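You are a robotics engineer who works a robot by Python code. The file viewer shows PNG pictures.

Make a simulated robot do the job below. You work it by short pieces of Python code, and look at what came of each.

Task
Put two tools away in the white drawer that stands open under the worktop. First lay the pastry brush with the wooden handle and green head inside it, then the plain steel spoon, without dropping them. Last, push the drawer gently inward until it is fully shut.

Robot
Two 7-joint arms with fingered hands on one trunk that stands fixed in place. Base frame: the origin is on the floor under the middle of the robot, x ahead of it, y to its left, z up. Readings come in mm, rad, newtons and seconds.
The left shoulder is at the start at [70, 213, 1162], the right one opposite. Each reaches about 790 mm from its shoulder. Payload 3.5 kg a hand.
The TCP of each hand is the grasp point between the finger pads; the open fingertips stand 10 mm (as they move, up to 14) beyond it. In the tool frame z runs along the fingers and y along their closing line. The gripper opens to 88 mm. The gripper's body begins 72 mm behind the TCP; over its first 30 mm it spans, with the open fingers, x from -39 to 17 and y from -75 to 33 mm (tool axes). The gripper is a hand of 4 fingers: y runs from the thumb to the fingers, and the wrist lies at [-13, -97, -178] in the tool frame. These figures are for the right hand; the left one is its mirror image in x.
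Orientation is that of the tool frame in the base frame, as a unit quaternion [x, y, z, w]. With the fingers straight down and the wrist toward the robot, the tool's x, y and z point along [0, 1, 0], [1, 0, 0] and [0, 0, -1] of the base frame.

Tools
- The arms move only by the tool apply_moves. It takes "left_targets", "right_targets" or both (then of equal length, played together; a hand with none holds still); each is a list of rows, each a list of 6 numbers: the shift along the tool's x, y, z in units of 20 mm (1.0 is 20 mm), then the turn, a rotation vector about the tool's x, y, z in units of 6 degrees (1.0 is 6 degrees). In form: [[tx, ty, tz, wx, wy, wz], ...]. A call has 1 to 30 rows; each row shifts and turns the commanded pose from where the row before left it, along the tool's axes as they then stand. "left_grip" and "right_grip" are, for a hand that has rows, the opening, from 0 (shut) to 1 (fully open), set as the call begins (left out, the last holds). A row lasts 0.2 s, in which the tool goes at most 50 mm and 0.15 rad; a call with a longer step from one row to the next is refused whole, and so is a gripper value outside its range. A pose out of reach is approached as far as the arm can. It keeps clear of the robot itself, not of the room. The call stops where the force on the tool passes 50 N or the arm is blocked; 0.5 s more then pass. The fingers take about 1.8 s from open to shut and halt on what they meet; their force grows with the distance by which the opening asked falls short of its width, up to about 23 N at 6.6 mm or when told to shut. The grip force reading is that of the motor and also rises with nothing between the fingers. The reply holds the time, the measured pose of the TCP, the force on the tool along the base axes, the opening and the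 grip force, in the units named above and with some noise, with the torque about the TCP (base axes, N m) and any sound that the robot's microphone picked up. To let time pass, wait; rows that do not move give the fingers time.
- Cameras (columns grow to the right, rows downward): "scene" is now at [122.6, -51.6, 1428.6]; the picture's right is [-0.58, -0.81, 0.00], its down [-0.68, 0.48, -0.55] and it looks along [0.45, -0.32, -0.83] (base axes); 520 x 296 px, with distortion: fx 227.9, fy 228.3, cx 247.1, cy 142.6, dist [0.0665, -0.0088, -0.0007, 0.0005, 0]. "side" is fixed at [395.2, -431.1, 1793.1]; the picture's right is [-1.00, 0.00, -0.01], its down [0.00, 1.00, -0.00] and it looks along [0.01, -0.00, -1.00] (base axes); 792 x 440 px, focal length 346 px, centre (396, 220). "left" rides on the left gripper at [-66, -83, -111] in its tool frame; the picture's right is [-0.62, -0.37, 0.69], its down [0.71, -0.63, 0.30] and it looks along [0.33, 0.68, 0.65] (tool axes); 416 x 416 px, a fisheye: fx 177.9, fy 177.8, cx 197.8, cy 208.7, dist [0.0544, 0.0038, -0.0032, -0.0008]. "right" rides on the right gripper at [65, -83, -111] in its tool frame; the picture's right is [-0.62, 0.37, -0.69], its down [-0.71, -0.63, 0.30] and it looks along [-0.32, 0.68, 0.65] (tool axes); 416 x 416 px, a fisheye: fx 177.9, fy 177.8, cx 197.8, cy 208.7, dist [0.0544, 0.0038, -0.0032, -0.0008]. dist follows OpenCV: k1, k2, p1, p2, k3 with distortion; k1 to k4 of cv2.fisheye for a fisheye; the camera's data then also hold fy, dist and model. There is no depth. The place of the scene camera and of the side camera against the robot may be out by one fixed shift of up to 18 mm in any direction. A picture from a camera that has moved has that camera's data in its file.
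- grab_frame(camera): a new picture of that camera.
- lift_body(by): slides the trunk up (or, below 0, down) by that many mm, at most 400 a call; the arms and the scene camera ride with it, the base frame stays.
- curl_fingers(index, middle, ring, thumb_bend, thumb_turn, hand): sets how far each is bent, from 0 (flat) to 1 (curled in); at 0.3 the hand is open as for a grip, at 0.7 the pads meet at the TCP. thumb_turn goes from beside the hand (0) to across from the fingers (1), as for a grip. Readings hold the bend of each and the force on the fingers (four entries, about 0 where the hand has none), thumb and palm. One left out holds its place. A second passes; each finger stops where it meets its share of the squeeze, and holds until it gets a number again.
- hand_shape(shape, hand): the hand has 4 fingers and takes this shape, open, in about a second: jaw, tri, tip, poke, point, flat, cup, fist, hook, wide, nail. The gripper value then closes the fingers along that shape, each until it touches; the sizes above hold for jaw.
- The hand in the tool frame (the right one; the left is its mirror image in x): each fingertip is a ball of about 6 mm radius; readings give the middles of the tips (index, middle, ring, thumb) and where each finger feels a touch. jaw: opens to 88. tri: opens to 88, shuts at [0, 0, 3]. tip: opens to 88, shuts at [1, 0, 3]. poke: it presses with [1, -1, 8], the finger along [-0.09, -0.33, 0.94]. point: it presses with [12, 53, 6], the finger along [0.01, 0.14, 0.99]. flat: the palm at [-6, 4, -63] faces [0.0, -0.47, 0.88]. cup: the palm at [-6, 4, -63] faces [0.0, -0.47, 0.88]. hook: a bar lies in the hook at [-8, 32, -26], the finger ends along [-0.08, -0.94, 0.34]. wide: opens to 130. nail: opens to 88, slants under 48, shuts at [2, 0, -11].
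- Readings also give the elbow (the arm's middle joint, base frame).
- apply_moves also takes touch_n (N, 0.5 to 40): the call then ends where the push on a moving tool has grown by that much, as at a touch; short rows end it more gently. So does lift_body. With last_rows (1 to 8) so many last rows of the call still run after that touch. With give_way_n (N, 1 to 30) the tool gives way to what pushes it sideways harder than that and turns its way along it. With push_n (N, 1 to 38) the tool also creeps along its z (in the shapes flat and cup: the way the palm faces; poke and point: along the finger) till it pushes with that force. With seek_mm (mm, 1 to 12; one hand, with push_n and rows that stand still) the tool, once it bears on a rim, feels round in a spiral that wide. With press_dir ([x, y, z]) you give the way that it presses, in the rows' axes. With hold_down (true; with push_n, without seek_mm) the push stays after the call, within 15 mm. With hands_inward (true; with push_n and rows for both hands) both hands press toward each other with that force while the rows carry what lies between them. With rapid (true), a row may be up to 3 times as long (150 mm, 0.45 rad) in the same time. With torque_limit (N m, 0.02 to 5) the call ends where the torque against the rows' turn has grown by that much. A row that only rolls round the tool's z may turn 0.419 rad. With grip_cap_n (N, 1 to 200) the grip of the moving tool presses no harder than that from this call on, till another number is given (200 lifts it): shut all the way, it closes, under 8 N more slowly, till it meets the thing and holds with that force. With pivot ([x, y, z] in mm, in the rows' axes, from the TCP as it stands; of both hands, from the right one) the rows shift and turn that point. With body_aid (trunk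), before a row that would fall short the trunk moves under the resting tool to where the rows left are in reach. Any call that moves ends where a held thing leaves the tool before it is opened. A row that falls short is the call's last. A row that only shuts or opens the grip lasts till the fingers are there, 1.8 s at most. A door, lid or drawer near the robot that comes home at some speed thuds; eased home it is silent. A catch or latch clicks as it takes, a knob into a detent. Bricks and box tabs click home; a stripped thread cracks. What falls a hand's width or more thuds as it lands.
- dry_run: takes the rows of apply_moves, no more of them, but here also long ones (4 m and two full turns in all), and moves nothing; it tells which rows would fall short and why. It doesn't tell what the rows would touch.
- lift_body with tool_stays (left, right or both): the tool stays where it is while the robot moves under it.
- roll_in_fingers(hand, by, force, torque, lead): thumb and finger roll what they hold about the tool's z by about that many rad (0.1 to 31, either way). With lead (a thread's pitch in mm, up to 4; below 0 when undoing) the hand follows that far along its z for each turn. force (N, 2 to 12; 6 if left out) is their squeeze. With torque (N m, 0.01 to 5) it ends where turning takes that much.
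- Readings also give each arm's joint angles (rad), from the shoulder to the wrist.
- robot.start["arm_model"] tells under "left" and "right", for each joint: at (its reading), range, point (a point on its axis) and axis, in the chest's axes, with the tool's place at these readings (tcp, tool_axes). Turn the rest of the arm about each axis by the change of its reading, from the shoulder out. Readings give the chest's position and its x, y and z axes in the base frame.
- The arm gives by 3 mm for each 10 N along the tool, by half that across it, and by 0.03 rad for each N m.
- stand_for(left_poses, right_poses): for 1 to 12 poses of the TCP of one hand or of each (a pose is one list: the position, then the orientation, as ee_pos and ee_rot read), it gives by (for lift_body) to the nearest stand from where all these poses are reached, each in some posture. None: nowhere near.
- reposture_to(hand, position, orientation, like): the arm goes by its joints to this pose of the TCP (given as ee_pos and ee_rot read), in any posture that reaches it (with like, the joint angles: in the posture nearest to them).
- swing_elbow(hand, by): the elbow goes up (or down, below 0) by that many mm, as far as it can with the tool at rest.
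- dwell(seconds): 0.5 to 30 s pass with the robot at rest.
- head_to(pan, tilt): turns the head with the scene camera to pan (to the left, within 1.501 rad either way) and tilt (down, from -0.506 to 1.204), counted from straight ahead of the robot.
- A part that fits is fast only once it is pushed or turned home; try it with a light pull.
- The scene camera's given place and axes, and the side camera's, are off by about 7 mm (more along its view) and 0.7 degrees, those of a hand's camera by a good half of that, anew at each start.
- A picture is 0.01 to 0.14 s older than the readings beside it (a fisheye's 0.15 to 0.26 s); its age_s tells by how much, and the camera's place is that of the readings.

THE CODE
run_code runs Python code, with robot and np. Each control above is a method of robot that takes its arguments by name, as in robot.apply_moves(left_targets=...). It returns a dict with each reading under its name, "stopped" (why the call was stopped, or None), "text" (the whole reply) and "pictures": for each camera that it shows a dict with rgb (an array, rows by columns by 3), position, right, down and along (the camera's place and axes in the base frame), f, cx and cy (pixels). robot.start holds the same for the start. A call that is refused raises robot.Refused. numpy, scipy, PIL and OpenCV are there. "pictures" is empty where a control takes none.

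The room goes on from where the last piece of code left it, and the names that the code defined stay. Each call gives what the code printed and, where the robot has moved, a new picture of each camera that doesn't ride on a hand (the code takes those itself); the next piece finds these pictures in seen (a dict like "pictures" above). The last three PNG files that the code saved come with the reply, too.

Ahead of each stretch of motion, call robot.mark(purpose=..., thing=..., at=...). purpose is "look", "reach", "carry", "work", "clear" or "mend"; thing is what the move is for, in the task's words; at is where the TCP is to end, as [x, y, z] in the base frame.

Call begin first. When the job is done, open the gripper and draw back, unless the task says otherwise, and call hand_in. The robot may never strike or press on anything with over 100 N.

Request:
begin()

```text
The code runs in /workdir/runs/start0.
clock: 0.0
left_ee_pos: [457.0, -80.9, 1098.9]
left_ee_rot: [0.707, 0.707, -0.001, 0.0]
left_ft_force: [-0.9, 0.5, -0.5]
left_ft_torque: [0.02, 0.02, 0.01]
left_grip_width: 87.4
left_gripper_force: 0.1
left_shape: jaw
left_bend: [0.3, 0.3, 0.3, 0.3, 0.97]
left_finger forces: [0.0, 0.0, 0.0, 0.0, 0.0, 0.0]
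left_fingertips: [[-5.5, 49.2, 2.5], [8.8, 49.8, 3.4], [23.4, 50.1, -0.1], [0.6, -48.8, 1.6]]
left_joint angles: [2.456, -0.122, 1.265, 1.651, 1.218, -0.208, 0.202]
left_elbow: [261.8, 149.5, 1380.7]
right_ee_pos: [349.5, -441.4, 1087.8]
right_ee_rot: [0.707, 0.708, -0.001, -0.002]
right_ft_force: [-0.9, 0.6, 0.2]
right_ft_torque: [0.02, -0.01, 0.0]
right_grip_width: 87.6
right_gripper_force: 0.0
right_shape: jaw
right_bend: [0.3, 0.3, 0.3, 0.3, 0.97]
right_finger forces: [0.0, 0.0, 0.0, 0.1, 0.0, 0.0]
right_fingertips: [[4.8, 49.2, 1.7], [-9.0, 49.8, 2.2], [-23.9, 50.4, 0.0], [0.2, -49.5, 0.7]]
right_joint angles: [2.806, 0.049, -1.267, 2.178, -0.967, -0.302, -0.66]
right_elbow: [175.5, -255.6, 1437.8]
trunk travel left (down, up): [-725.0, 115.0]
chest position: [2.3, -1.5, 1161.1]
chest axes: [[1.0, 0.0, -0.0023], [0.0, 1.0, 0.0016], [0.0023, -0.0016, 1.0]]
head pan, tilt: [-0.618, 0.986]
at 0 s; pictures: scene, side
```

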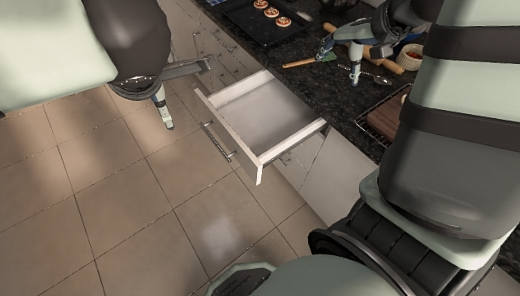

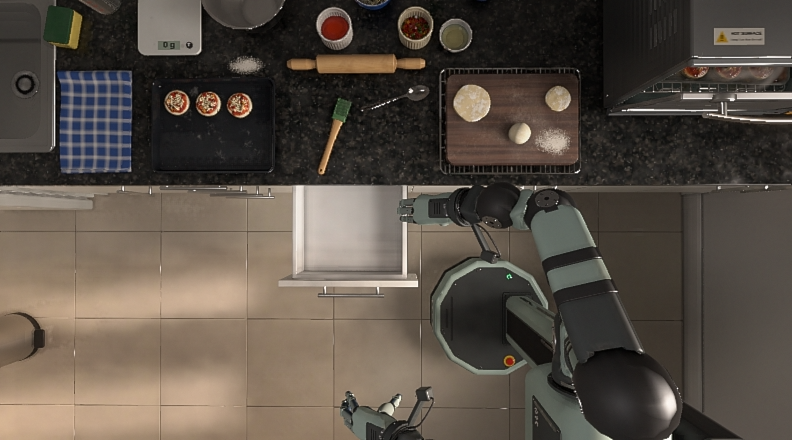

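```python
import numpy as np, cv2
from PIL import Image
from scipy.spatial.transform import Rotation as R
S=robot.start
print(S.keys())
for k,v in S['pictures'].items():
    print(k,{a:(b if a!='rgb' else b.shape) for a,b in v.items()})
print(S['arm_model'])
def save(im,name,box=None,s=3):
    if box: im=im[box[1]:box[3],box[0]:box[2]]
    Image.fromarray(im).resize((int(im.shape[1]*s),int(im.shape[0]*s)),Image.LANCZOS).save(name)
save(S['pictures']['side']['rgb'],'a.png',(260,30,480,310),4)
save(S['pictures']['scene']['rgb'],'b.png',(160,0,440,200),4)
r=robot.grab_frame(camera='right')
print(r.keys())
pr=r['pictures']['right']
print({a:(b if a!='rgb' else b.shape) for a,b in pr.items()})
save(pr['rgb'],'c.png',None,2.4)
```

```text
dict_keys(['stopped', 'text', 'clock', 'left_ee_pos', 'left_ee_rot', 'left_ft_force', 'left_ft_torque', 'left_grip_width', 'left_gripper_force', 'left_shape', 'left_bend', 'left_finger forces', 'left_fingertips', 'left_joint angles', 'left_elbow', 'right_ee_pos', 'right_ee_rot', 'right_ft_force', 'right_ft_torque', 'right_grip_width', 'right_gripper_force', 'right_shape', 'right_bend', 'right_finger forces', 'right_fingertips', 'right_joint angles', 'right_elbow', 'trunk travel left (down, up)', 'chest position', 'chest axes', 'head pan, tilt', 'pictures', 'arm_model'])
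scene {'position': array([ 122.6,  -51.6, 1428.6]), 'right': array([-5.799e-01, -8.147e-01,  1.000e-04]), 'down': array([-0.6803,  0.4842, -0.5502]), 'along': array([ 0.4482, -0.3191, -0.835 ]), 'f': 227.9, 'cx': 247.1, 'cy': 142.6, 'fy': 228.3, 'dist': array([ 0.0665, -0.0088, -0.0007,  0.0005,  0.    ]), 'model': 'radial', 'age_s': 0.048, 'rgb': (296, 520, 3)}
right {'position': array([ 265.8, -376.5, 1197.4]), 'right': array([ 0.3697, -0.6206,  0.6915]), 'down': array([-0.6294, -0.7147, -0.305 ]), 'along': array([ 0.6835, -0.3224, -0.6549]), 'f': 177.9, 'cx': 197.8, 'cy': 208.7, 'fy': 177.8, 'dist': array([ 0.0544,  0.0038, -0.0032, -0.0008]), 'model': 'fisheye', 'age_s': 0.188, 'rgb': (416, 416, 3)}
left {'position': array([ 374.5, -145.8, 1212.6]), 'right': array([-0.3679, -0.6208, -0.6923]), 'down': array([-0.6307,  0.7136, -0.3047]), 'along': array([ 0.6832,  0.3245, -0.6541]), 'f': 177.9, 'cx': 197.8, 'cy': 208.7, 'fy': 177.8, 'dist': array([ 0.0544,  0.0038, -0.0032, -0.0008]), 'model': 'fisheye', 'age_s': 0.203, 'rgb': (416, 416, 3)}
side {'position': array([ 395.2, -431.1, 1793.1]), 'right': array([-0.9999,  0.    , -0.0145]), 'down': array([ 1.0e-04,  1.0e+00, -4.5e-03]), 'along': array([ 0.0145, -0.0045, -0.9999]), 'f': 346.0, 'cx': 396.0, 'cy': 220.0, 'age_s': 0.062, 'rgb': (440, 792, 3)}
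{'left': {'at': [2.45533, -0.1213, 1.26449, 1.65108, 1.21789, -0.20735, 0.20316], 'range': [[-1.15192, 2.96706], [-0.40143, 2.56563], [-2.56563, 2.56563], [0.03491, 2.51327], [-1.46608, 1.46608], [-2.00713, 2.00713], [-3.00197, 3.00197]], 'point': [[67.3, 147.2, 0.1], [67.3, 214.7, 0.0], [122.8, 204.1, 68.1], [257.0, 152.0, 219.0], [299.9, -60.7, 165.4], [354.3, -63.8, 117.9], [387.6, -63.9, 74.1]], 'axis': [[0.0, -1.0, 0.0016], [-0.7751, 0.001, 0.6319], [-0.6272, 0.1198, -0.7696], [0.7621, 0.2984, -0.5746], [0.6381, -0.1954, 0.7447], [-0.1602, -0.9798, -0.1198], [-0.6056, 0.0017, 0.7958]], 'slides': [False, False, False, False, False, False, False], 'tcp': [452.0, -76.8, -59.4], 'tool_axes': [[-0.0004, 1.0, -0.0024], [1.0, 0.0004, 0.0047], [0.0047, -0.0024, -1.0]]}, 'right': {'at': [2.80631, 0.04869, -1.26659, 2.17887, -0.96621, -0.30229, -0.65904], 'range': [[-1.15192, 2.96706], [-0.40143, 2.56563], [-2.56563, 2.56563], [0.03491, 2.51327], [-1.46608, 1.46608], [-2.00713, 2.00713], [-3.00197, 3.00197]], 'point': [[67.3, -143.6, 0.5], [67.3, -211.1, 0.6], [96.2, -215.2, 84.2], [171.4, -252.5, 275.2], [191.0, -436.8, 150.2], [246.3, -450.1, 105.6], [279.5, -450.2, 61.8]], 'axis': [[0.0, -1.0, 0.0016], [0.9451, -0.0005, -0.3269], [0.3265, -0.0471, 0.944], [0.9064, 0.2988, -0.2985], [-0.421, 0.5832, -0.6947], [-0.4877, -0.7913, -0.3687], [0.6048, -0.0017, -0.7964]], 'slides': [False, False, False, False, False, False, False], 'tcp': [343.8, -437.9, -71.9], 'tool_axes': [[0.0, 1.0, -0.0021], [1.0, 0.0, 0.0037], [0.0037, -0.0021, -1.0]]}}
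dict_keys(['stopped', 'text', 'taken', 'pictures'])
{'position': array([ 265.8, -376.5, 1197.4]), 'right': array([ 0.3697, -0.6206,  0.6915]), 'down': array([-0.6294, -0.7147, -0.305 ]), 'along': array([ 0.6835, -0.3224, -0.6549]), 'f': 177.9, 'cx': 197.8, 'cy': 208.7, 'fy': 177.8, 'dist': array([ 0.0544,  0.0038, -0.0032, -0.0008]), 'model': 'fisheye', 'age_s': 0.188, 'rgb': (416, 416, 3)}
at 0 s; pictures: a.png, b.png, c.png
```

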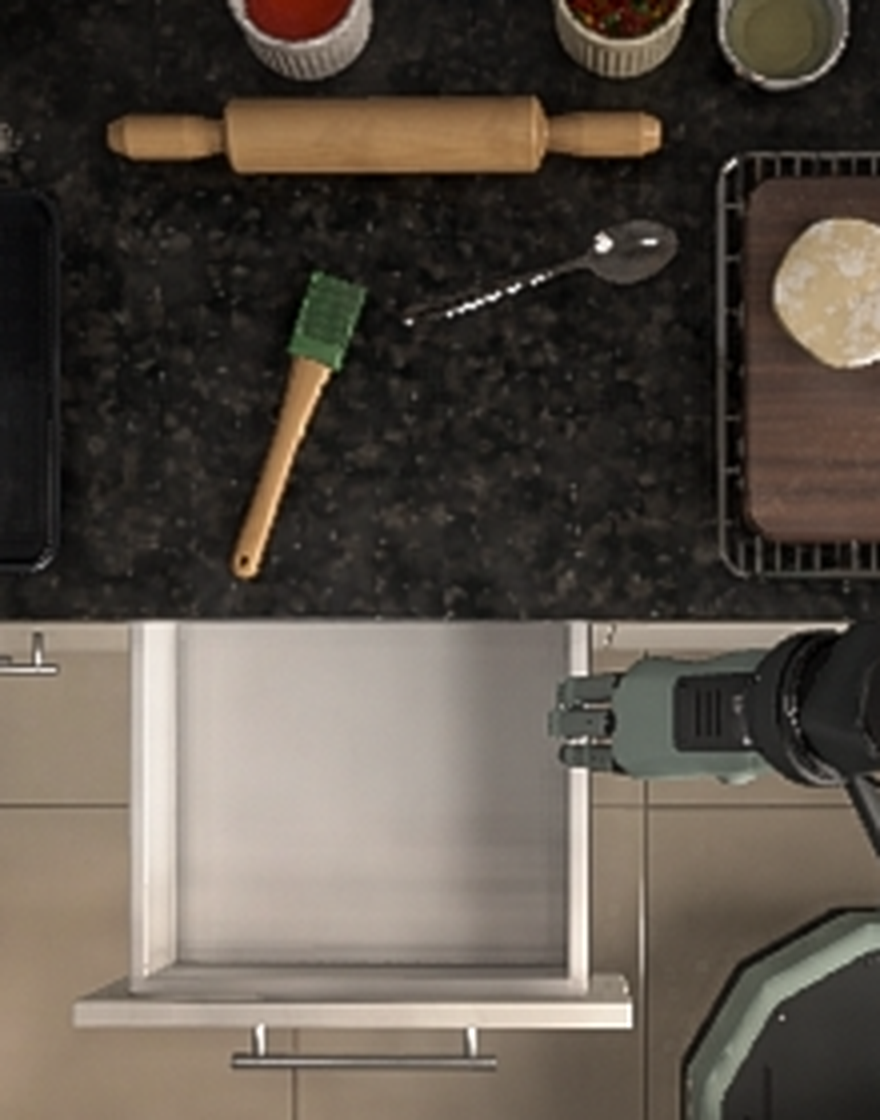

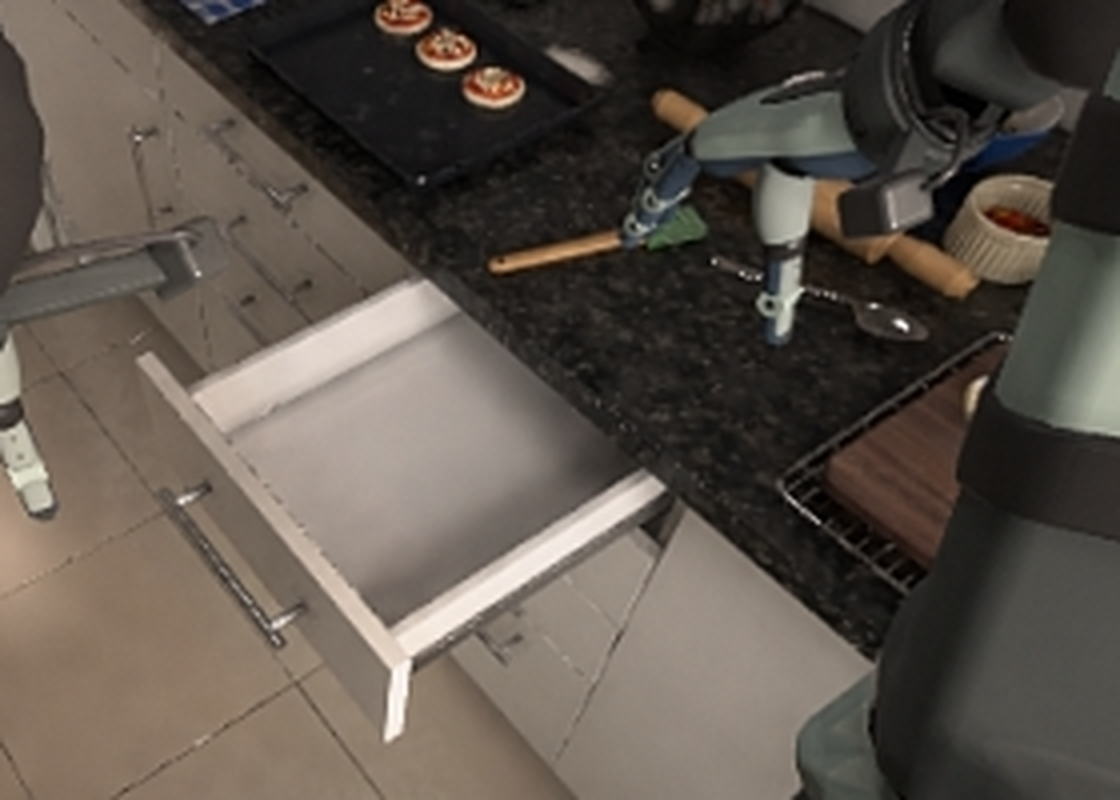

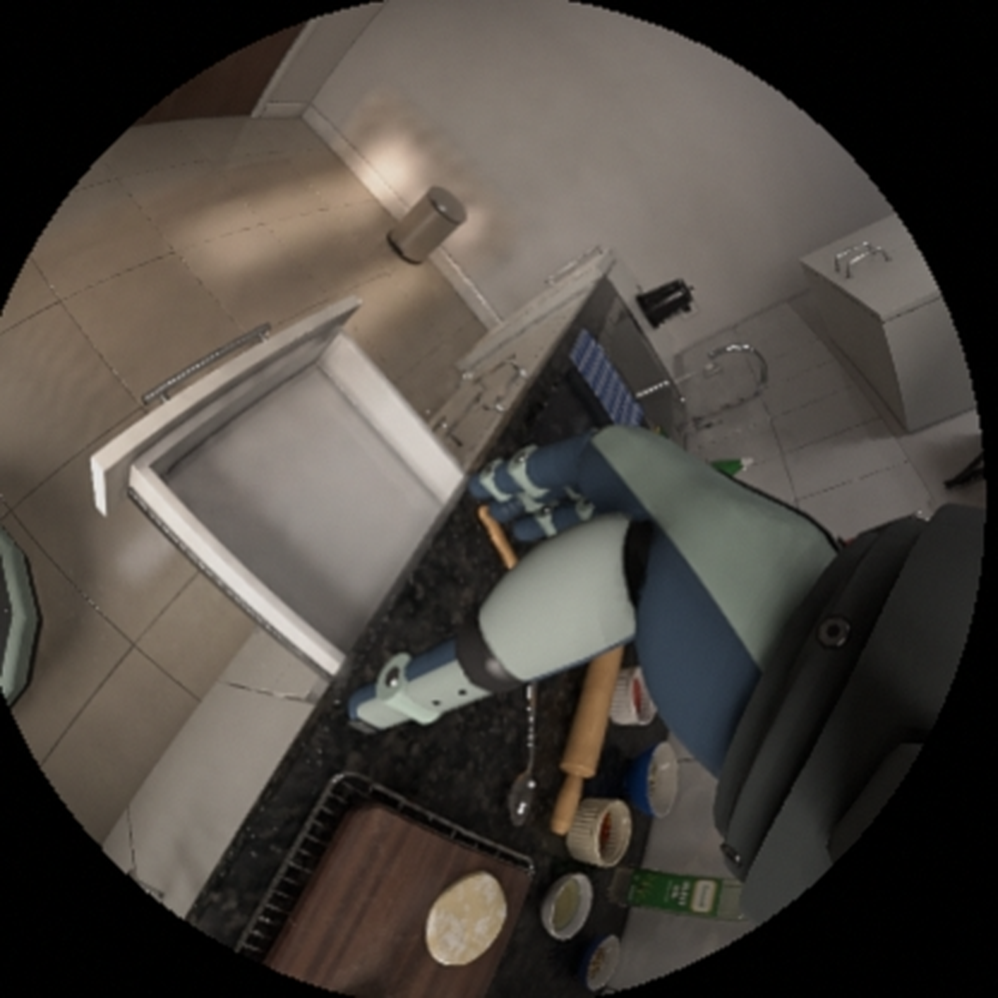

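```python
def ray(p,u,v):
    K=np.array([[p['f'],0,p['cx']],[0,p.get('fy',p['f']),p['cy']],[0,0,1.]])
    pt=np.array([[[u,v]]],float)
    if p.get('model')=='fisheye':
        x=(u-p['cx'])/p['f']; y=(v-p['cy'])/p['fy']; td=np.hypot(x,y); k=p['dist']; t=td
        for _ in range(20):
            f=t*(1+k[0]*t**2+k[1]*t**4+k[2]*t**6+k[3]*t**8)-td
            df=1+3*k[0]*t**2+5*k[1]*t**4+7*k[2]*t**6+9*k[3]*t**8
            t-=f/df
        d=np.array([np.sin(t)*x/td,np.sin(t)*y/td,np.cos(t)])
    elif 'dist' in p:
        n=cv2.undistortPoints(pt,K,np.array(p['dist']))[0,0]; d=np.array([n[0],n[1],1])
    else: d=np.array([(u-p['cx'])/p['f'],(v-p['cy'])/p['f'],1])
    w=d[0]*np.array(p['right'])+d[1]*np.array(p['down'])+d[2]*np.array(p['along'])
    return np.array(p['position'],float),w/np.linalg.norm(w)
def proj(p,X):
    X=np.atleast_2d(np.array(X,float))-p['position']
    c=np.stack([X@p['right'],X@p['down'],X@p['along']],1)
    if p.get('model')=='fisheye':
        r=np.hypot(c[:,0],c[:,1]); t=np.arctan2(r,c[:,2]); k=p['dist']
        td=t*(1+k[0]*t**2+k[1]*t**4+k[2]*t**6+k[3]*t**8)
        return np.stack([p['cx']+p['f']*td*c[:,0]/r,p['cy']+p['fy']*td*c[:,1]/r],1)
    K=np.array([[p['f'],0,p['cx']],[0,p.get('fy',p['f']),p['cy']],[0,0,1.]])
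    return cv2.projectPoints(c,np.zeros(3),np.zeros(3),K,np.array(p.get('dist',np.zeros(5)),float))[0][:,0]
def tri(obs):
    A=np.zeros((3,3));b=np.zeros(3);rs=[]
    for p,u,v in obs:
        o,d=ray(p,u,v);M=np.eye(3)-np.outer(d,d);A+=M;b+=M@o;rs.append((o,M))
    X=np.linalg.solve(A,b)
    return X.round(1),[round(float(np.linalg.norm(M@(X-o))),1) for o,M in rs]
def onz(p,u,v,z):
    o,d=ray(p,u,v);return (o+d*(z-o[2])/d[2]).round(1)
P0=S['pictures']
sd=lambda x,y:(P0['side'],260+x/4-.5,30+y/4-.5)
sc=lambda x,y:(P0['scene'],160+x/4-.5,y/4-.5)
rc=lambda x,y:(P0['right'],x/2.4-.5,y/2.4-.5)
pts={'brush end':[sd(244,572),sc(492,267),rc(483,509)],
'spoon bowl tip':[sd(677,240),sc(927,335),rc(517,825)],
'spoon handle end':[sd(404,322),sc(712,260)],
'front top +x':[sd(75,1025),sc(138,358),rc(360,298)],
'front top -x':[sd(632,1027),sc(392,668),rc(92,458)],
'pin -x':[sd(661,134),sc(970,286),rc(560,830)],
'pin +x':[sd(108,137),sc(657,100)],
'floor corner +x':[sd(178,963),rc(316,363)],
'handle +x':[sd(233,1060),sc(163,492),rc(268,329)],
'handle -x':[sd(496,1062),sc(280,645),rc(146,401)],
'wall top -x front':[sd(578,990),sc(402,640),rc(136,472)],
'brush head':[sd(342,281),sc(700,220)],
}
for k,o in pts.items():
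    print(k,tri(o), 'side+right' ,tri([o[0],o[-1]]) , 'sc+r', tri(o[1:]) if len(o)>2 else '')
save(P0['left']['rgb'],'a.png',None,2.4)
save(P0['right']['rgb'],'b.png',(20,100,280,380),4)
save(P0['side']['rgb'],'c.png',(305,70,440,185),8)
```

```text
brush end (array([ 610.9, -557.5,  874.8]), [4.5, 6.3, 8.8]) side+right (array([ 614.7, -559. ,  862.5]), [5.1, 5.1]) sc+r (array([ 594.6, -542.6,  892.2]), [6.4, 6.4])
spoon bowl tip (array([ 324.5, -776.4,  883.2]), [3.0, 8.3, 9.8]) side+right (array([ 323.7, -784.2,  865.4]), [3.1, 3.1]) sc+r (array([ 312.4, -714.4,  930.2]), [7.7, 7.7])
spoon handle end (array([ 502.7, -726.2,  880. ]), [0.4, 0.4]) side+right (array([ 502.7, -726.2,  880. ]), [0.4, 0.4]) sc+r 
front top +x (array([ 736.5, -253.9,  837. ]), [1.1, 4.3, 3.9]) side+right (array([ 738.1, -252.6,  830.8]), [0.8, 0.8]) sc+r (array([ 740.1, -254.4,  834.2]), [4.0, 4.0])
front top -x (array([ 350.2, -252.4,  844.1]), [1.5, 2.0, 1.8]) side+right (array([ 349.4, -252.6,  843. ]), [1.3, 1.3]) sc+r (array([ 350. , -251.6,  845. ]), [1.7, 1.7])
pin -x (array([ 337.5, -842.2,  892.1]), [4.5, 7.7, 9.5]) side+right (array([ 336.9, -848.9,  878.4]), [4.8, 4.8]) sc+r (array([ 337.4, -831.6,  898.2]), [8.3, 8.3])
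pin +x (array([ 693.3, -841.2,  899.4]), [0.5, 0.5]) side+right (array([ 693.3, -841.2,  899.4]), [0.5, 0.5]) sc+r 
floor corner +x (array([ 694.5, -278.2,  728.3]), [2.5, 2.5]) side+right (array([ 694.5, -278.2,  728.3]), [2.5, 2.5]) sc+r 
handle +x (array([ 641.1, -212.9,  769.3]), [2.1, 5.3, 6.6]) side+right (array([ 644.6, -209.3,  756.6]), [2.8, 2.8]) sc+r (array([ 636.7, -212.2,  774. ]), [5.7, 5.7])
handle -x (array([ 446.3, -213.6,  775.6]), [1.6, 2.2, 2.7]) side+right (array([ 446.2, -212.7,  771.1]), [1.7, 1.7]) sc+r (array([ 445.3, -212.9,  777.6]), [2.2, 2.2])
wall top -x front (array([ 380.3, -277.5,  816.9]), [7.1, 4.9, 4.1]) side+right (array([ 386.2, -268.6,  783.9]), [1.0, 1.0]) sc+r (array([ 373.9, -278.5,  825.5]), [0.1, 0.1])
brush head (array([ 543.1, -750.7,  887.2]), [0.8, 0.8]) side+right (array([ 543.1, -750.7,  887.2]), [0.8, 0.8]) sc+r
at 0 s; pictures: a.png, b.png, c.png
```

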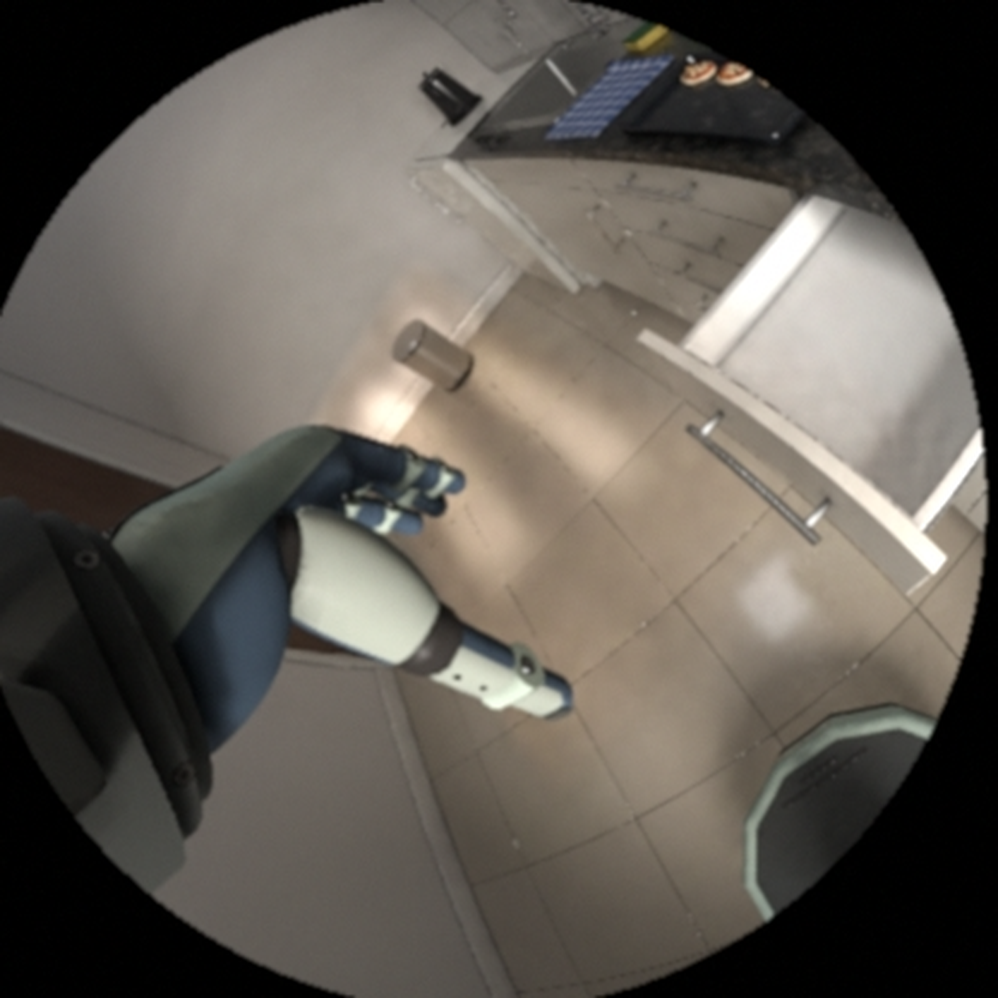

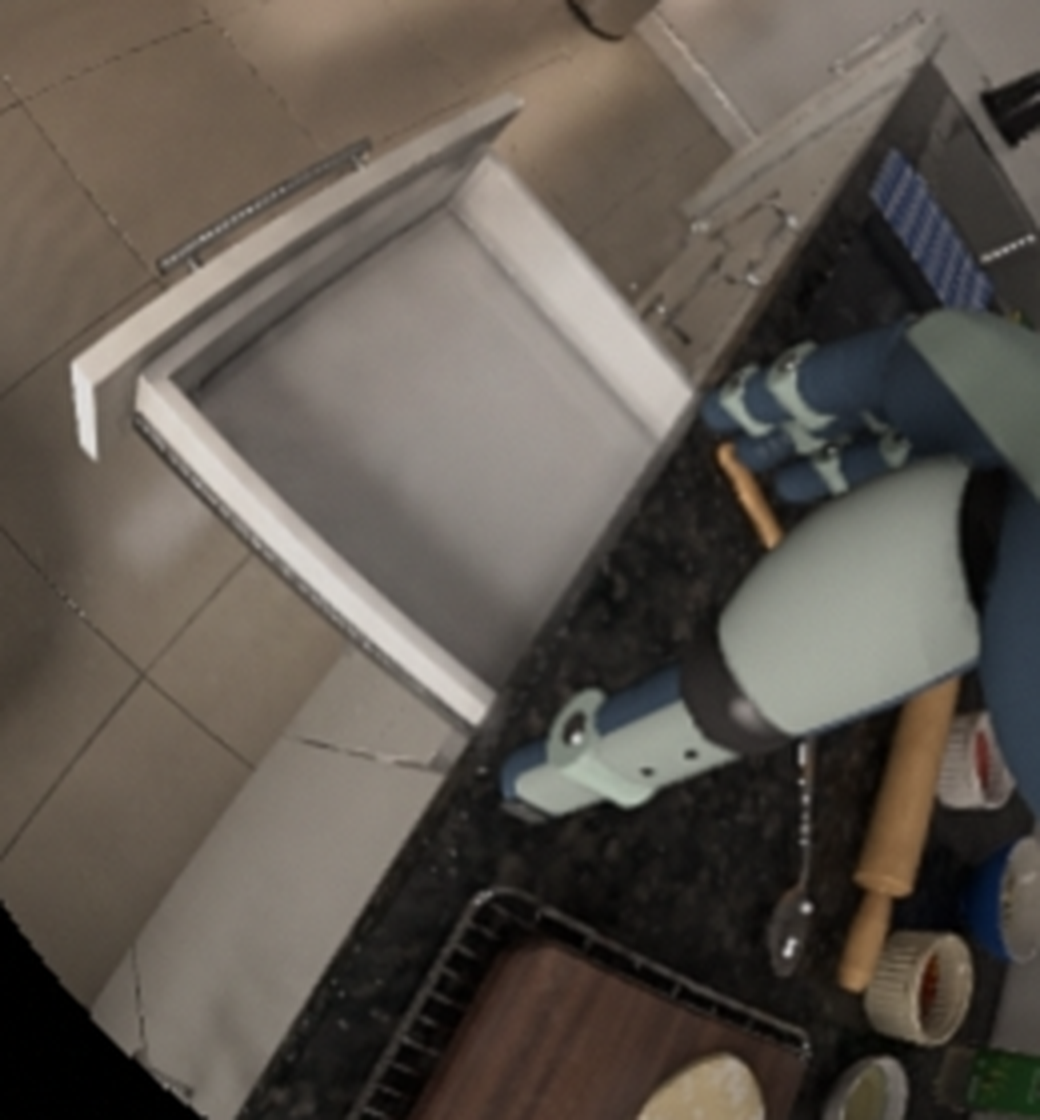

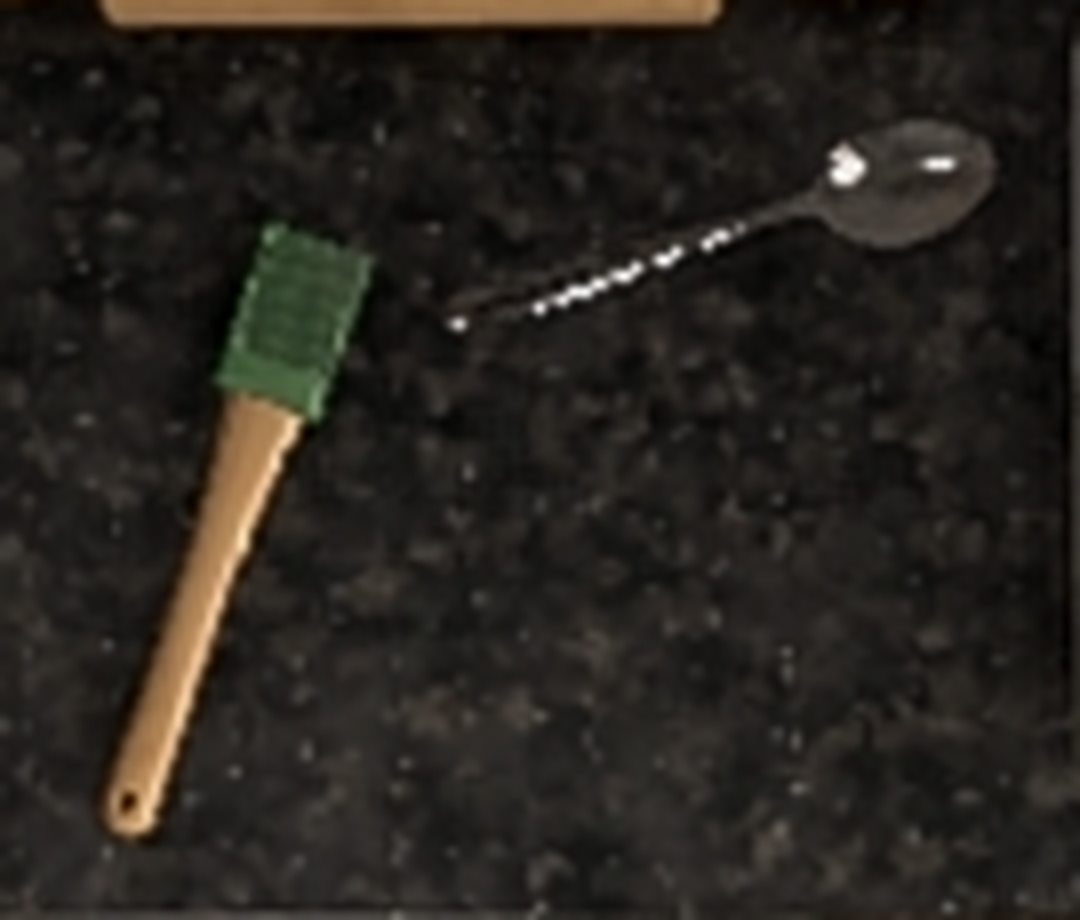

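```python
def Rdown(yaw):
    return R.from_euler('z',yaw,degrees=True)*R.from_matrix(np.array([[0,1,0],[1,0,0],[0,0,-1.]]).T)
def pose(p,r): return list(map(float,p))+list(map(float,r.as_quat()))
sd8=lambda x,y:(P0['side'],305+x/8-.5,70+y/8-.5)
for n,(x,y) in {'b end':(128,838),'b neck':(265,405),'b tip':(323,240),'b mid':(212,570),'s end':(445,315),'s neck':(815,203),'s tip':(997,165),'edge':(500,912)}.items():
    print(n,onz(*sd8(x,y),875))
poses={'brush':pose([572,-670,878],Rdown(-20)),'brushplace':pose([610,-410,745],Rdown(0)),
'spoon':pose([400,-757,878],Rdown(-73)),'spoonplace':pose([500,-410,745],Rdown(0)),
}
for k,v in poses.items():
    print(k,robot.stand_for(right_poses=[v]))
print(robot.stand_for(right_poses=list(poses.values())))
```

```text
b end [ 609.6 -557.1  875. ]
b neck [ 564.  -701.3  875. ]
b tip [ 544.7 -756.2  875. ]
b mid [ 581.7 -646.3  875. ]
s end [ 504. -731.  875.]
s neck [ 380.9 -767.7  875. ]
s tip [ 320.6 -780.   875. ]
edge [ 485.6 -532.3  875. ]
brush {'stopped': None, 'text': 'by: None', 'by': None, 'pictures': {}}
brushplace {'stopped': None, 'text': 'by: -200.0', 'by': -200.0, 'pictures': {}}
spoon {'stopped': None, 'text': 'by: -100.0', 'by': -100.0, 'pictures': {}}
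spoonplace {'stopped': None, 'text': 'by: 0.0', 'by': 0.0, 'pictures': {}}
{'stopped': None, 'text': 'by: None', 'by': None, 'pictures': {}}
at 0 s; pictures: scene, side
```

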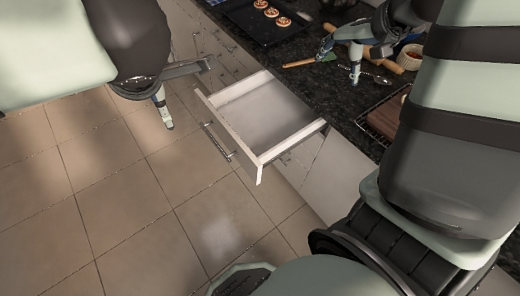

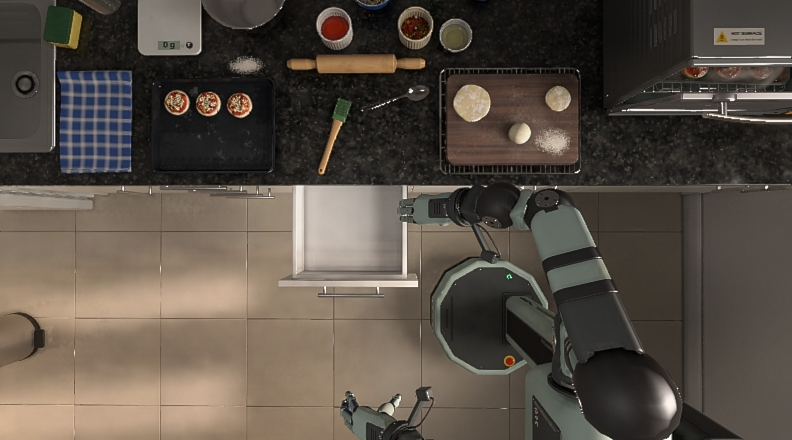

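```python
from scipy.optimize import least_squares
AM=S['arm_model']
def fk(q,hand='right',dz=0,allp=False):
    m=AM[hand];Rm=np.eye(3);t=np.zeros(3);ps=[]
    for i in range(7):
        a=np.array(m['axis'][i]);a/=np.linalg.norm(a);p=np.array(m['point'][i])
        ps.append(Rm@p+t)
        Ri=R.from_rotvec(a*(q[i]-m['at'][i])).as_matrix()
        t=t+Rm@(p-Ri@p);Rm=Rm@Ri
    C=np.array(S['chest axes']).T;c=np.array(S['chest position'])+[0,0,dz]
    P=C@(Rm@np.array(m['tcp'])+t)+c;O=C@Rm@np.array(m['tool_axes']).T
    if allp:return P,O,[C@x+c for x in ps]
    return P,O
def ik(p,r,q0,hand='right',dz=0,mar=0.03):
    rg=np.array(AM[hand]['range']);lo=rg[:,0]+mar;hi=rg[:,1]-mar;q0=np.clip(q0,lo+1e-3,hi-1e-3)
    def f(q):
        P,O=fk(q,hand,dz);return np.r_[P-p,200*(R.from_matrix(O)*r.inv()).as_rotvec(),0.3*(q-q0)]
    s=least_squares(f,q0,bounds=(lo,hi),max_nfev=60)
    return s.x,np.linalg.norm(s.fun[:3]),np.linalg.norm(s.fun[3:6])/200
q0=np.array(S['right_joint angles'])
print(fk(q0,allp=True))
for dz in (0,-50,-100,-150,-200):
    for nm,p,r in [('b',[572,-670,878],Rdown(-20)),('b2',[582,-646,878],Rdown(-20)),('s',[400,-760,878],Rdown(-73)),('bp',[600,-410,745],Rdown(0))]:
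        q,e,er=ik(np.array(p),r,q0,dz=dz)
        print(dz,nm,q.round(2),round(e,1),round(er,3),fk(q,dz=dz,allp=True)[2][3].round())
```

```text
(array([ 346.07382526, -439.5439846 , 1087.85528995]), array([[-9.82851819e-04,  1.00000697e+00,  2.02151419e-03],
       [ 1.00000185e+00,  9.74469124e-04, -1.51532192e-03],
       [-1.51729731e-03,  2.02003149e-03, -1.00000978e+00]]), [array([  69.60115, -145.1008 , 1161.21545]), array([  69.60137752, -212.60096   , 1161.20745001]), array([  98.71911648, -216.86213872, 1244.72415392]), array([ 174.4029693 , -254.5348376 , 1435.46060215]), array([ 193.66482775, -438.7181673 , 1310.2353256 ]), array([ 248.88400133, -451.94239967, 1265.51239859]), array([ 282.01051138, -451.98447752, 1221.65645858])])
0 b [ 1.43  0.85  0.47  0.2  -0.   -0.7  -0.64] 8.2 0.034 [ 269. -425. 1108.]
0 b2 [ 1.44  0.81  0.44  0.2  -0.   -0.71 -0.59] 2.2 0.009 [ 277. -418. 1108.]
0 s [ 1.94  0.82 -0.64  0.93 -0.1  -0.3   0.49] 0.0 0.0 [ 253. -441. 1207.]
0 bp [ 1.58  0.3  -0.44  1.   -0.53  0.12 -0.03] 0.0 0.0 [ 348. -311. 1139.]
-50 b [ 1.57  0.85  0.35  0.2  -0.   -0.8  -0.6 ] 4.0 0.018 [ 271. -428. 1083.]
-50 b2 [ 1.69  0.83  0.07  0.36 -0.19 -0.71 -0.35] 0.0 0.0 [ 273. -428. 1106.]
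-50 s [ 2.1   0.78 -0.75  0.99 -0.11 -0.35  0.46] 0.0 0.0 [ 250. -434. 1192.]
-50 bp [ 1.75  0.27 -0.49  1.16 -0.56  0.11 -0.06] 0.0 0.0 [ 350. -305. 1135.]
-100 b [ 1.7   0.85  0.24  0.2  -0.   -0.88 -0.57] 2.5 0.012 [ 272. -429. 1058.]
-100 b2 [ 1.86  0.81 -0.09  0.43 -0.23 -0.75 -0.28] 0.0 0.0 [ 271. -429. 1091.]
-100 s [ 2.23  0.73 -0.84  1.02 -0.12 -0.43  0.45] 0.0 0.0 [ 244. -426. 1172.]
-100 bp [ 1.89  0.24 -0.55  1.26 -0.59  0.06 -0.08] 0.0 0.0 [ 346. -298. 1127.]
-150 b [ 1.82  0.83  0.13  0.2  -0.   -0.96 -0.54] 3.3 0.016 [ 272. -429. 1033.]
-150 b2 [ 1.96  0.8  -0.11  0.39 -0.19 -0.86 -0.31] 0.0 0.0 [ 269. -426. 1061.]
-150 s [ 2.33  0.69 -0.91  1.   -0.14 -0.52  0.43] 0.0 0.0 [ 236. -418. 1145.]
-150 bp [ 2.02  0.21 -0.6   1.33 -0.62  0.   -0.08] 0.0 0.0 [ 337. -291. 1113.]
-200 b [ 1.94  0.82  0.04  0.2  -0.   -1.02 -0.51] 6.2 0.03 [ 270. -427. 1007.]
-200 b2 [ 1.93  0.77  0.03  0.2  -0.   -1.04 -0.47] 1.0 0.005 [ 278. -418. 1009.]
-200 s [ 2.41  0.67 -0.96  0.94 -0.14 -0.64  0.41] 0.0 0.0 [ 228. -413. 1112.]
-200 bp [ 2.14  0.19 -0.64  1.37 -0.65 -0.08 -0.07] 0.0 0.0 [ 324. -285. 1095.]
at 0 s; pictures: none, as the robot has not moved
```

```python
from scipy.interpolate import PchipInterpolator
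from scipy.spatial.transform import Slerp, RotationSpline
last=dict(S)
def upd(r,show=True):
    global last
    last=r
    if show:
        print('t',r['clock'],'stop',r['stopped'],'pos',r['right_ee_pos'],'F',r['right_ft_force'],'T',r['right_ft_torque'],'w',r['right_grip_width'],'gf',r['right_gripper_force'])
        print('  tips',r['right_fingertips'],'ff',r['right_finger forces'],'q',r['right_joint angles'],'el',r['right_elbow'])
    return r
def cur(h='right'): return np.array(last[h+'_ee_pos'],float),R.from_quat(last[h+'_ee_rot'])
def torows(ps,rs):
    rows=[]
    for i in range(1,len(ps)):
        d=rs[i-1].inv().apply(ps[i]-ps[i-1])/20; w=np.degrees((rs[i-1].inv()*rs[i]).as_rotvec())/6
        rows.append([float(x) for x in np.r_[d,w]])
    return rows
def path(wps,step=35,rstep=0.12,start=None,ease=True,n=None,h='right'):
    p0,r0=start if start else cur(h)
    P=np.array([p0]+[np.array(w[0],float) for w in wps]);Rs=[r0]+[w[1] for w in wps]
    seg=[max(np.linalg.norm(P[i+1]-P[i])/step,(Rs[i].inv()*Rs[i+1]).magnitude()/rstep,1e-3) for i in range(len(P)-1)]
    s=np.r_[0,np.cumsum(seg)]
    fp=PchipInterpolator(s,P);fr=PchipInterpolator(s,np.array([(x*r0.inv()).as_rotvec() for x in Rs]))
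    ss=np.linspace(0,s[-1],600);PP=fp(ss);RR=R.from_rotvec(fr(ss))*r0
    dl=np.maximum(np.linalg.norm(np.diff(PP,axis=0),axis=1)/step,(RR[:-1].inv()*RR[1:]).magnitude()/rstep)
    L=np.r_[0,np.cumsum(dl)]
    if n is None: n=int(np.ceil(L[-1]))+(2 if ease else 0)
    v=np.ones(n)
    if ease and n>=4: v[0]=v[-1]=0.35;v[1]=v[-2]=0.75
    u=np.r_[0,np.cumsum(v)]/v.sum()*L[-1]
    si=np.interp(u,L,ss)
    ps=fp(si);rs=R.from_rotvec(fr(si))*r0
    return torows(ps,rs),ps,rs
robot.mark(purpose='reach',thing='pastry brush',at=[575,-665,880])
r=upd(robot.lift_body(by=-100))
P1=robot.grab_frame(camera='right')['pictures']['right']
r=upd(robot.hand_shape(shape='nail',hand='right'))
print(r['text'])
save(P1['rgb'],'a.png',None,2.4)
```

```text
t 1.8 stop None pos [348.1, -442.2, 989.0] F [-0.8, 0.2, -0.3] T [-0.01, 0.02, 0.01] w 87.6 gf 0.0
  tips [[4.8, 49.2, 1.7], [-9.0, 49.8, 2.2], [-23.9, 50.4, 0.0], [0.2, -49.5, 0.7]] ff [0.1, 0.1, 0.1, 0.0, 0.0, 0.0] q [2.806, 0.049, -1.267, 2.176, -0.967, -0.305, -0.658] el [175.4, -255.5, 1338.1]
t 2.7 stop None pos [348.6, -441.3, 986.4] F [0.2, 0.2, 0.3] T [0.01, 0.0, 0.01] w 85.8 gf 0.2
  tips [[-0.4, 48.3, 2.6], [-7.8, -3.3, -38.0], [-21.4, -5.8, -41.8], [0.2, -49.5, 0.7]] ff [0.0, 0.0, 0.1, 0.0, 0.1, 0.0] q [2.806, 0.051, -1.267, 2.176, -0.965, -0.304, -0.658] el [174.7, -255.6, 1337.5]
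clock: 2.7
left_ee_pos: [457.9, -79.6, 1000.7]
left_ee_rot: [0.707, 0.707, -0.001, -0.001]
left_ft_force: [-0.5, 0.5, -0.4]
left_ft_torque: [0.01, 0.02, -0.01]
left_grip_width: 87.4
left_gripper_force: 0.0
left_shape: jaw
left_bend: [0.3, 0.3, 0.3, 0.3, 0.97]
left_finger forces: [0.0, 0.0, 0.0, 0.1, 0.1, 0.0]
left_fingertips: [[-5.5, 49.2, 2.5], [8.8, 49.8, 3.4], [23.4, 50.1, -0.1], [0.6, -48.8, 1.6]]
left_joint angles: [2.454, -0.122, 1.264, 1.649, 1.218, -0.208, 0.201]
left_elbow: [260.9, 149.9, 1280.4]
right_ee_pos: [348.6, -441.3, 986.4]
right_ee_rot: [0.707, 0.708, -0.001, -0.002]
right_ft_force: [0.2, 0.2, 0.3]
right_ft_torque: [0.01, 0.0, 0.01]
right_grip_width: 85.8
right_gripper_force: 0.2
right_shape: nail
right_bend: [0.31, 0.92, 0.92, 0.33, 0.97]
right_finger forces: [0.0, 0.0, 0.1, 0.0, 0.1, 0.0]
right_fingertips: [[-0.4, 48.3, 2.6], [-7.8, -3.3, -38.0], [-21.4, -5.8, -41.8], [0.2, -49.5, 0.7]]
right_joint angles: [2.806, 0.051, -1.267, 2.176, -0.965, -0.304, -0.658]
right_elbow: [174.7, -255.6, 1337.5]
trunk travel left (down, up): [-625.0, 215.0]
chest position: [2.5, -1.7, 1062.3]
chest axes: [[1.0, 0.0, -0.0023], [0.0, 1.0, 0.0016], [0.0023, -0.0016, 1.0]]
head pan, tilt: [-0.618, 0.986]
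at 3 s; pictures: scene, side, a.png
```

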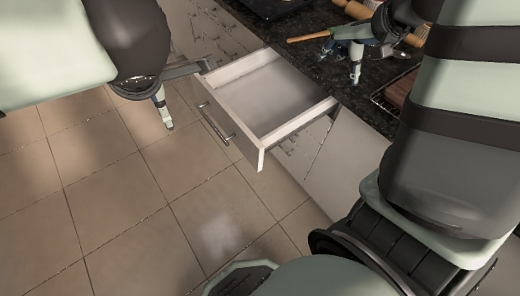

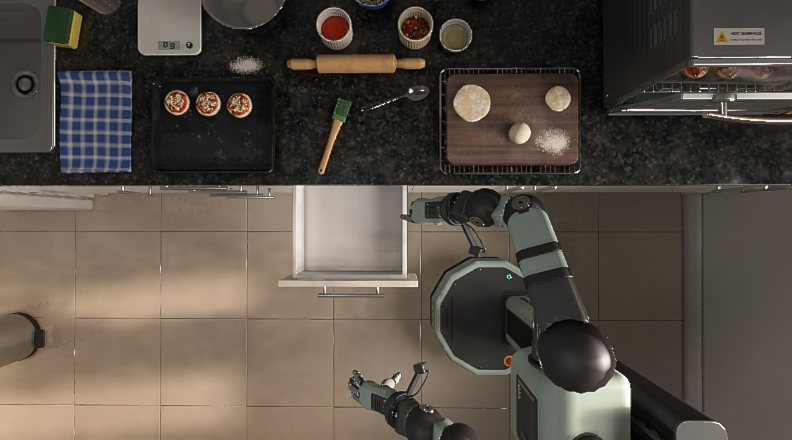

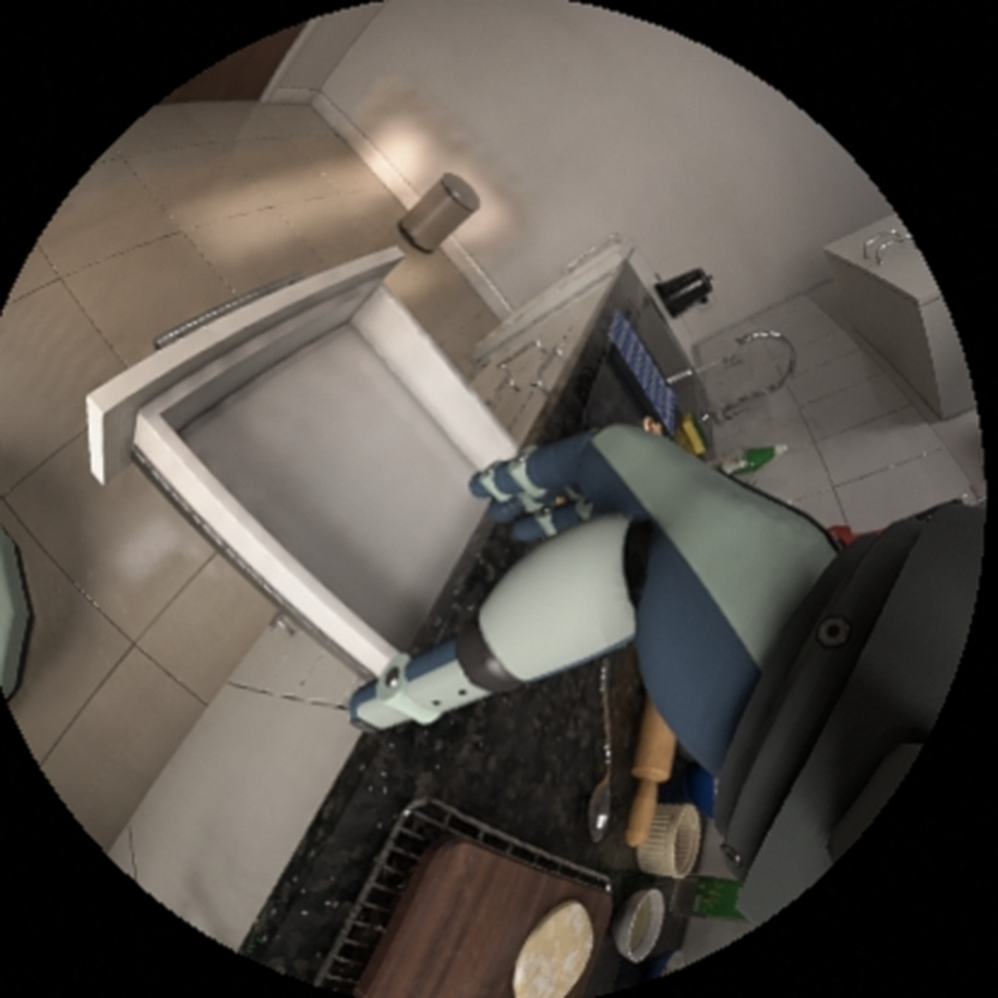

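```python
P1s=dict(seen)
Pl1=robot.grab_frame(camera='left')['pictures']['left']
bE=np.array([609.6,-557.1]);bT=np.array([544.7,-756.2]);bd=(bT-bE)/np.linalg.norm(bT-bE)
print(np.linalg.norm(bT-bE),np.degrees(np.arctan2(-bd[0],-bd[1])))
def lean(r,ax,ay): return r*R.from_rotvec(np.radians([ax,ay,0]))
for s,ax,ay in [(105,0,0),(115,0,0),(115,0,-6),(120,0,-8),(115,-3,-5),(120,-4,-6)]:
    g=bE+bd*s; r_=lean(Rdown(-18.5),ax,ay)
    rows,ps,rs=path([([g[0],g[1],920],r_),([g[0],g[1],872],r_)])
    q,e,er=ik(np.r_[g,872],r_,q0,dz=-100)
    print(s,ax,ay,g.round(),r_.apply([0,0,1]).round(2),q.round(2),round(e,1),robot.dry_run(right_targets=rows)['text'])
```

```text
209.41064920390272 18.054251571495243
105 0 0 [ 577. -657.] [ 0.  0. -1.] [ 1.69  0.84  0.23  0.21 -0.02 -0.88 -0.56] 0.1 every row is in reach
right fingertips at the last pose, as now bent (base frame): [[622.0, -671.0, 873.0], [571.0, -663.0, 912.0], [564.0, -674.0, 916.0], [529.0, -640.0, 873.0]]
115 0 0 [ 574. -666.] [ 0.  0. -1.] [ 1.68  0.85  0.27  0.2  -0.   -0.88 -0.6 ] 2.7 right hand would fall short: row 12 (row 12: the arm is stretched; short by 10.0 mm and 0.0 rad; no clear posture reaches the last pose from here; it does with the tool turned by [-0.175, -0.489, 0.0] rad about the base axes; with body_aid the robot looks for a place from which the rows are in reach)
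right fingertips at the last pose, as now bent (base frame): [[619.0, -681.0, 873.0], [568.0, -672.0, 912.0], [561.0, -684.0, 916.0], [526.0, -650.0, 873.0]]
115 0 -6 [ 574. -666.] [-0.03 -0.1  -0.99] [ 1.82  0.81 -0.1   0.38 -0.2  -0.74 -0.37] 0.0 every row is in reach
right fingertips at the last pose, as now bent (base frame): [[619.0, -681.0, 873.0], [569.0, -669.0, 913.0], [562.0, -680.0, 919.0], [526.0, -650.0, 873.0]]
120 0 -8 [ 572. -671.] [-0.04 -0.13 -0.99] [ 1.82  0.8  -0.15  0.39 -0.21 -0.71 -0.36] 0.0 every row is in reach
right fingertips at the last pose, as now bent (base frame): [[617.0, -686.0, 873.0], [568.0, -672.0, 913.0], [561.0, -683.0, 919.0], [524.0, -655.0, 873.0]]
115 -3 -5 [ 574. -666.] [ 0.02 -0.1  -0.99] [ 1.9   0.81 -0.25  0.5  -0.33 -0.6  -0.26] 0.0 every row is in reach
right fingertips at the last pose, as now bent (base frame): [[619.0, -681.0, 875.0], [567.0, -669.0, 913.0], [560.0, -679.0, 918.0], [526.0, -650.0, 871.0]]
120 -4 -6 [ 572. -671.] [ 0.03 -0.12 -0.99] [ 1.91  0.81 -0.3   0.53 -0.35 -0.56 -0.25] 0.0 every row is in reach
right fingertips at the last pose, as now bent (base frame): [[617.0, -686.0, 876.0], [565.0, -672.0, 913.0], [558.0, -683.0, 918.0], [524.0, -655.0, 870.0]]
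at 3 s; pictures: scene, side
```

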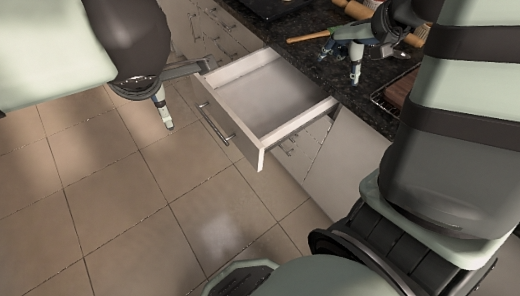

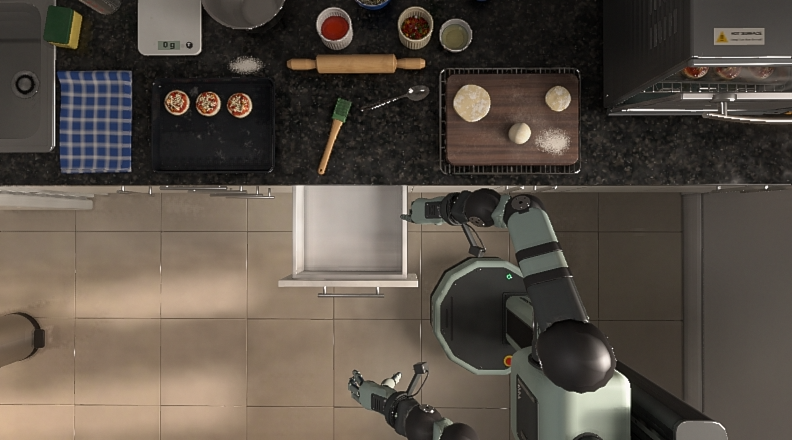

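```python
Rb=lean(Rdown(-18.5),-1,-6)
g=bE+bd*114
robot.mark(purpose='reach',thing='pastry brush',at=[float(g[0]),float(g[1]),872])
rows,ps,rs=path([([500,-590,965],Slerp([0,1],R.concatenate([cur()[1],Rb]))(0.7)),([g[0],g[1]+4,915],Rb)],step=38)
print(len(rows),robot.dry_run(right_targets=rows)['text'])
r=upd(robot.apply_moves(right_targets=rows,right_grip=0.42))
print(r['pictures'].keys())
P2=robot.grab_frame(camera='right')['pictures']['right'];L2=last
save(P2['rgb'],'a.png',None,2.4)
save(P2['rgb'],'b.png',(110,150,310,350),5)
```

```text
11 every row is in reach
right fingertips at the last pose, as now bent (base frame): [[619.0, -676.0, 917.0], [568.0, -663.0, 956.0], [562.0, -674.0, 961.0], [526.0, -645.0, 916.0]]
t 5.5 stop None pos [574.7, -663.5, 916.4] F [-0.3, 0.4, -0.2] T [0.01, -0.01, -0.03] w 37.3 gf 0.0
  tips [[1.2, 24.4, -11.1], [-8.3, -3.7, -39.5], [-21.2, -6.3, -45.8], [0.9, -25.1, -12.1]] ff [0.1, 0.0, 0.0, 0.0, 0.0, 0.0] q [1.934, 0.78, -0.463, 0.38, -0.543, -0.702, 0.005] el [264.4, -428.1, 1107.7]
dict_keys([])
at 6 s; pictures: scene, side, a.png, b.png
```

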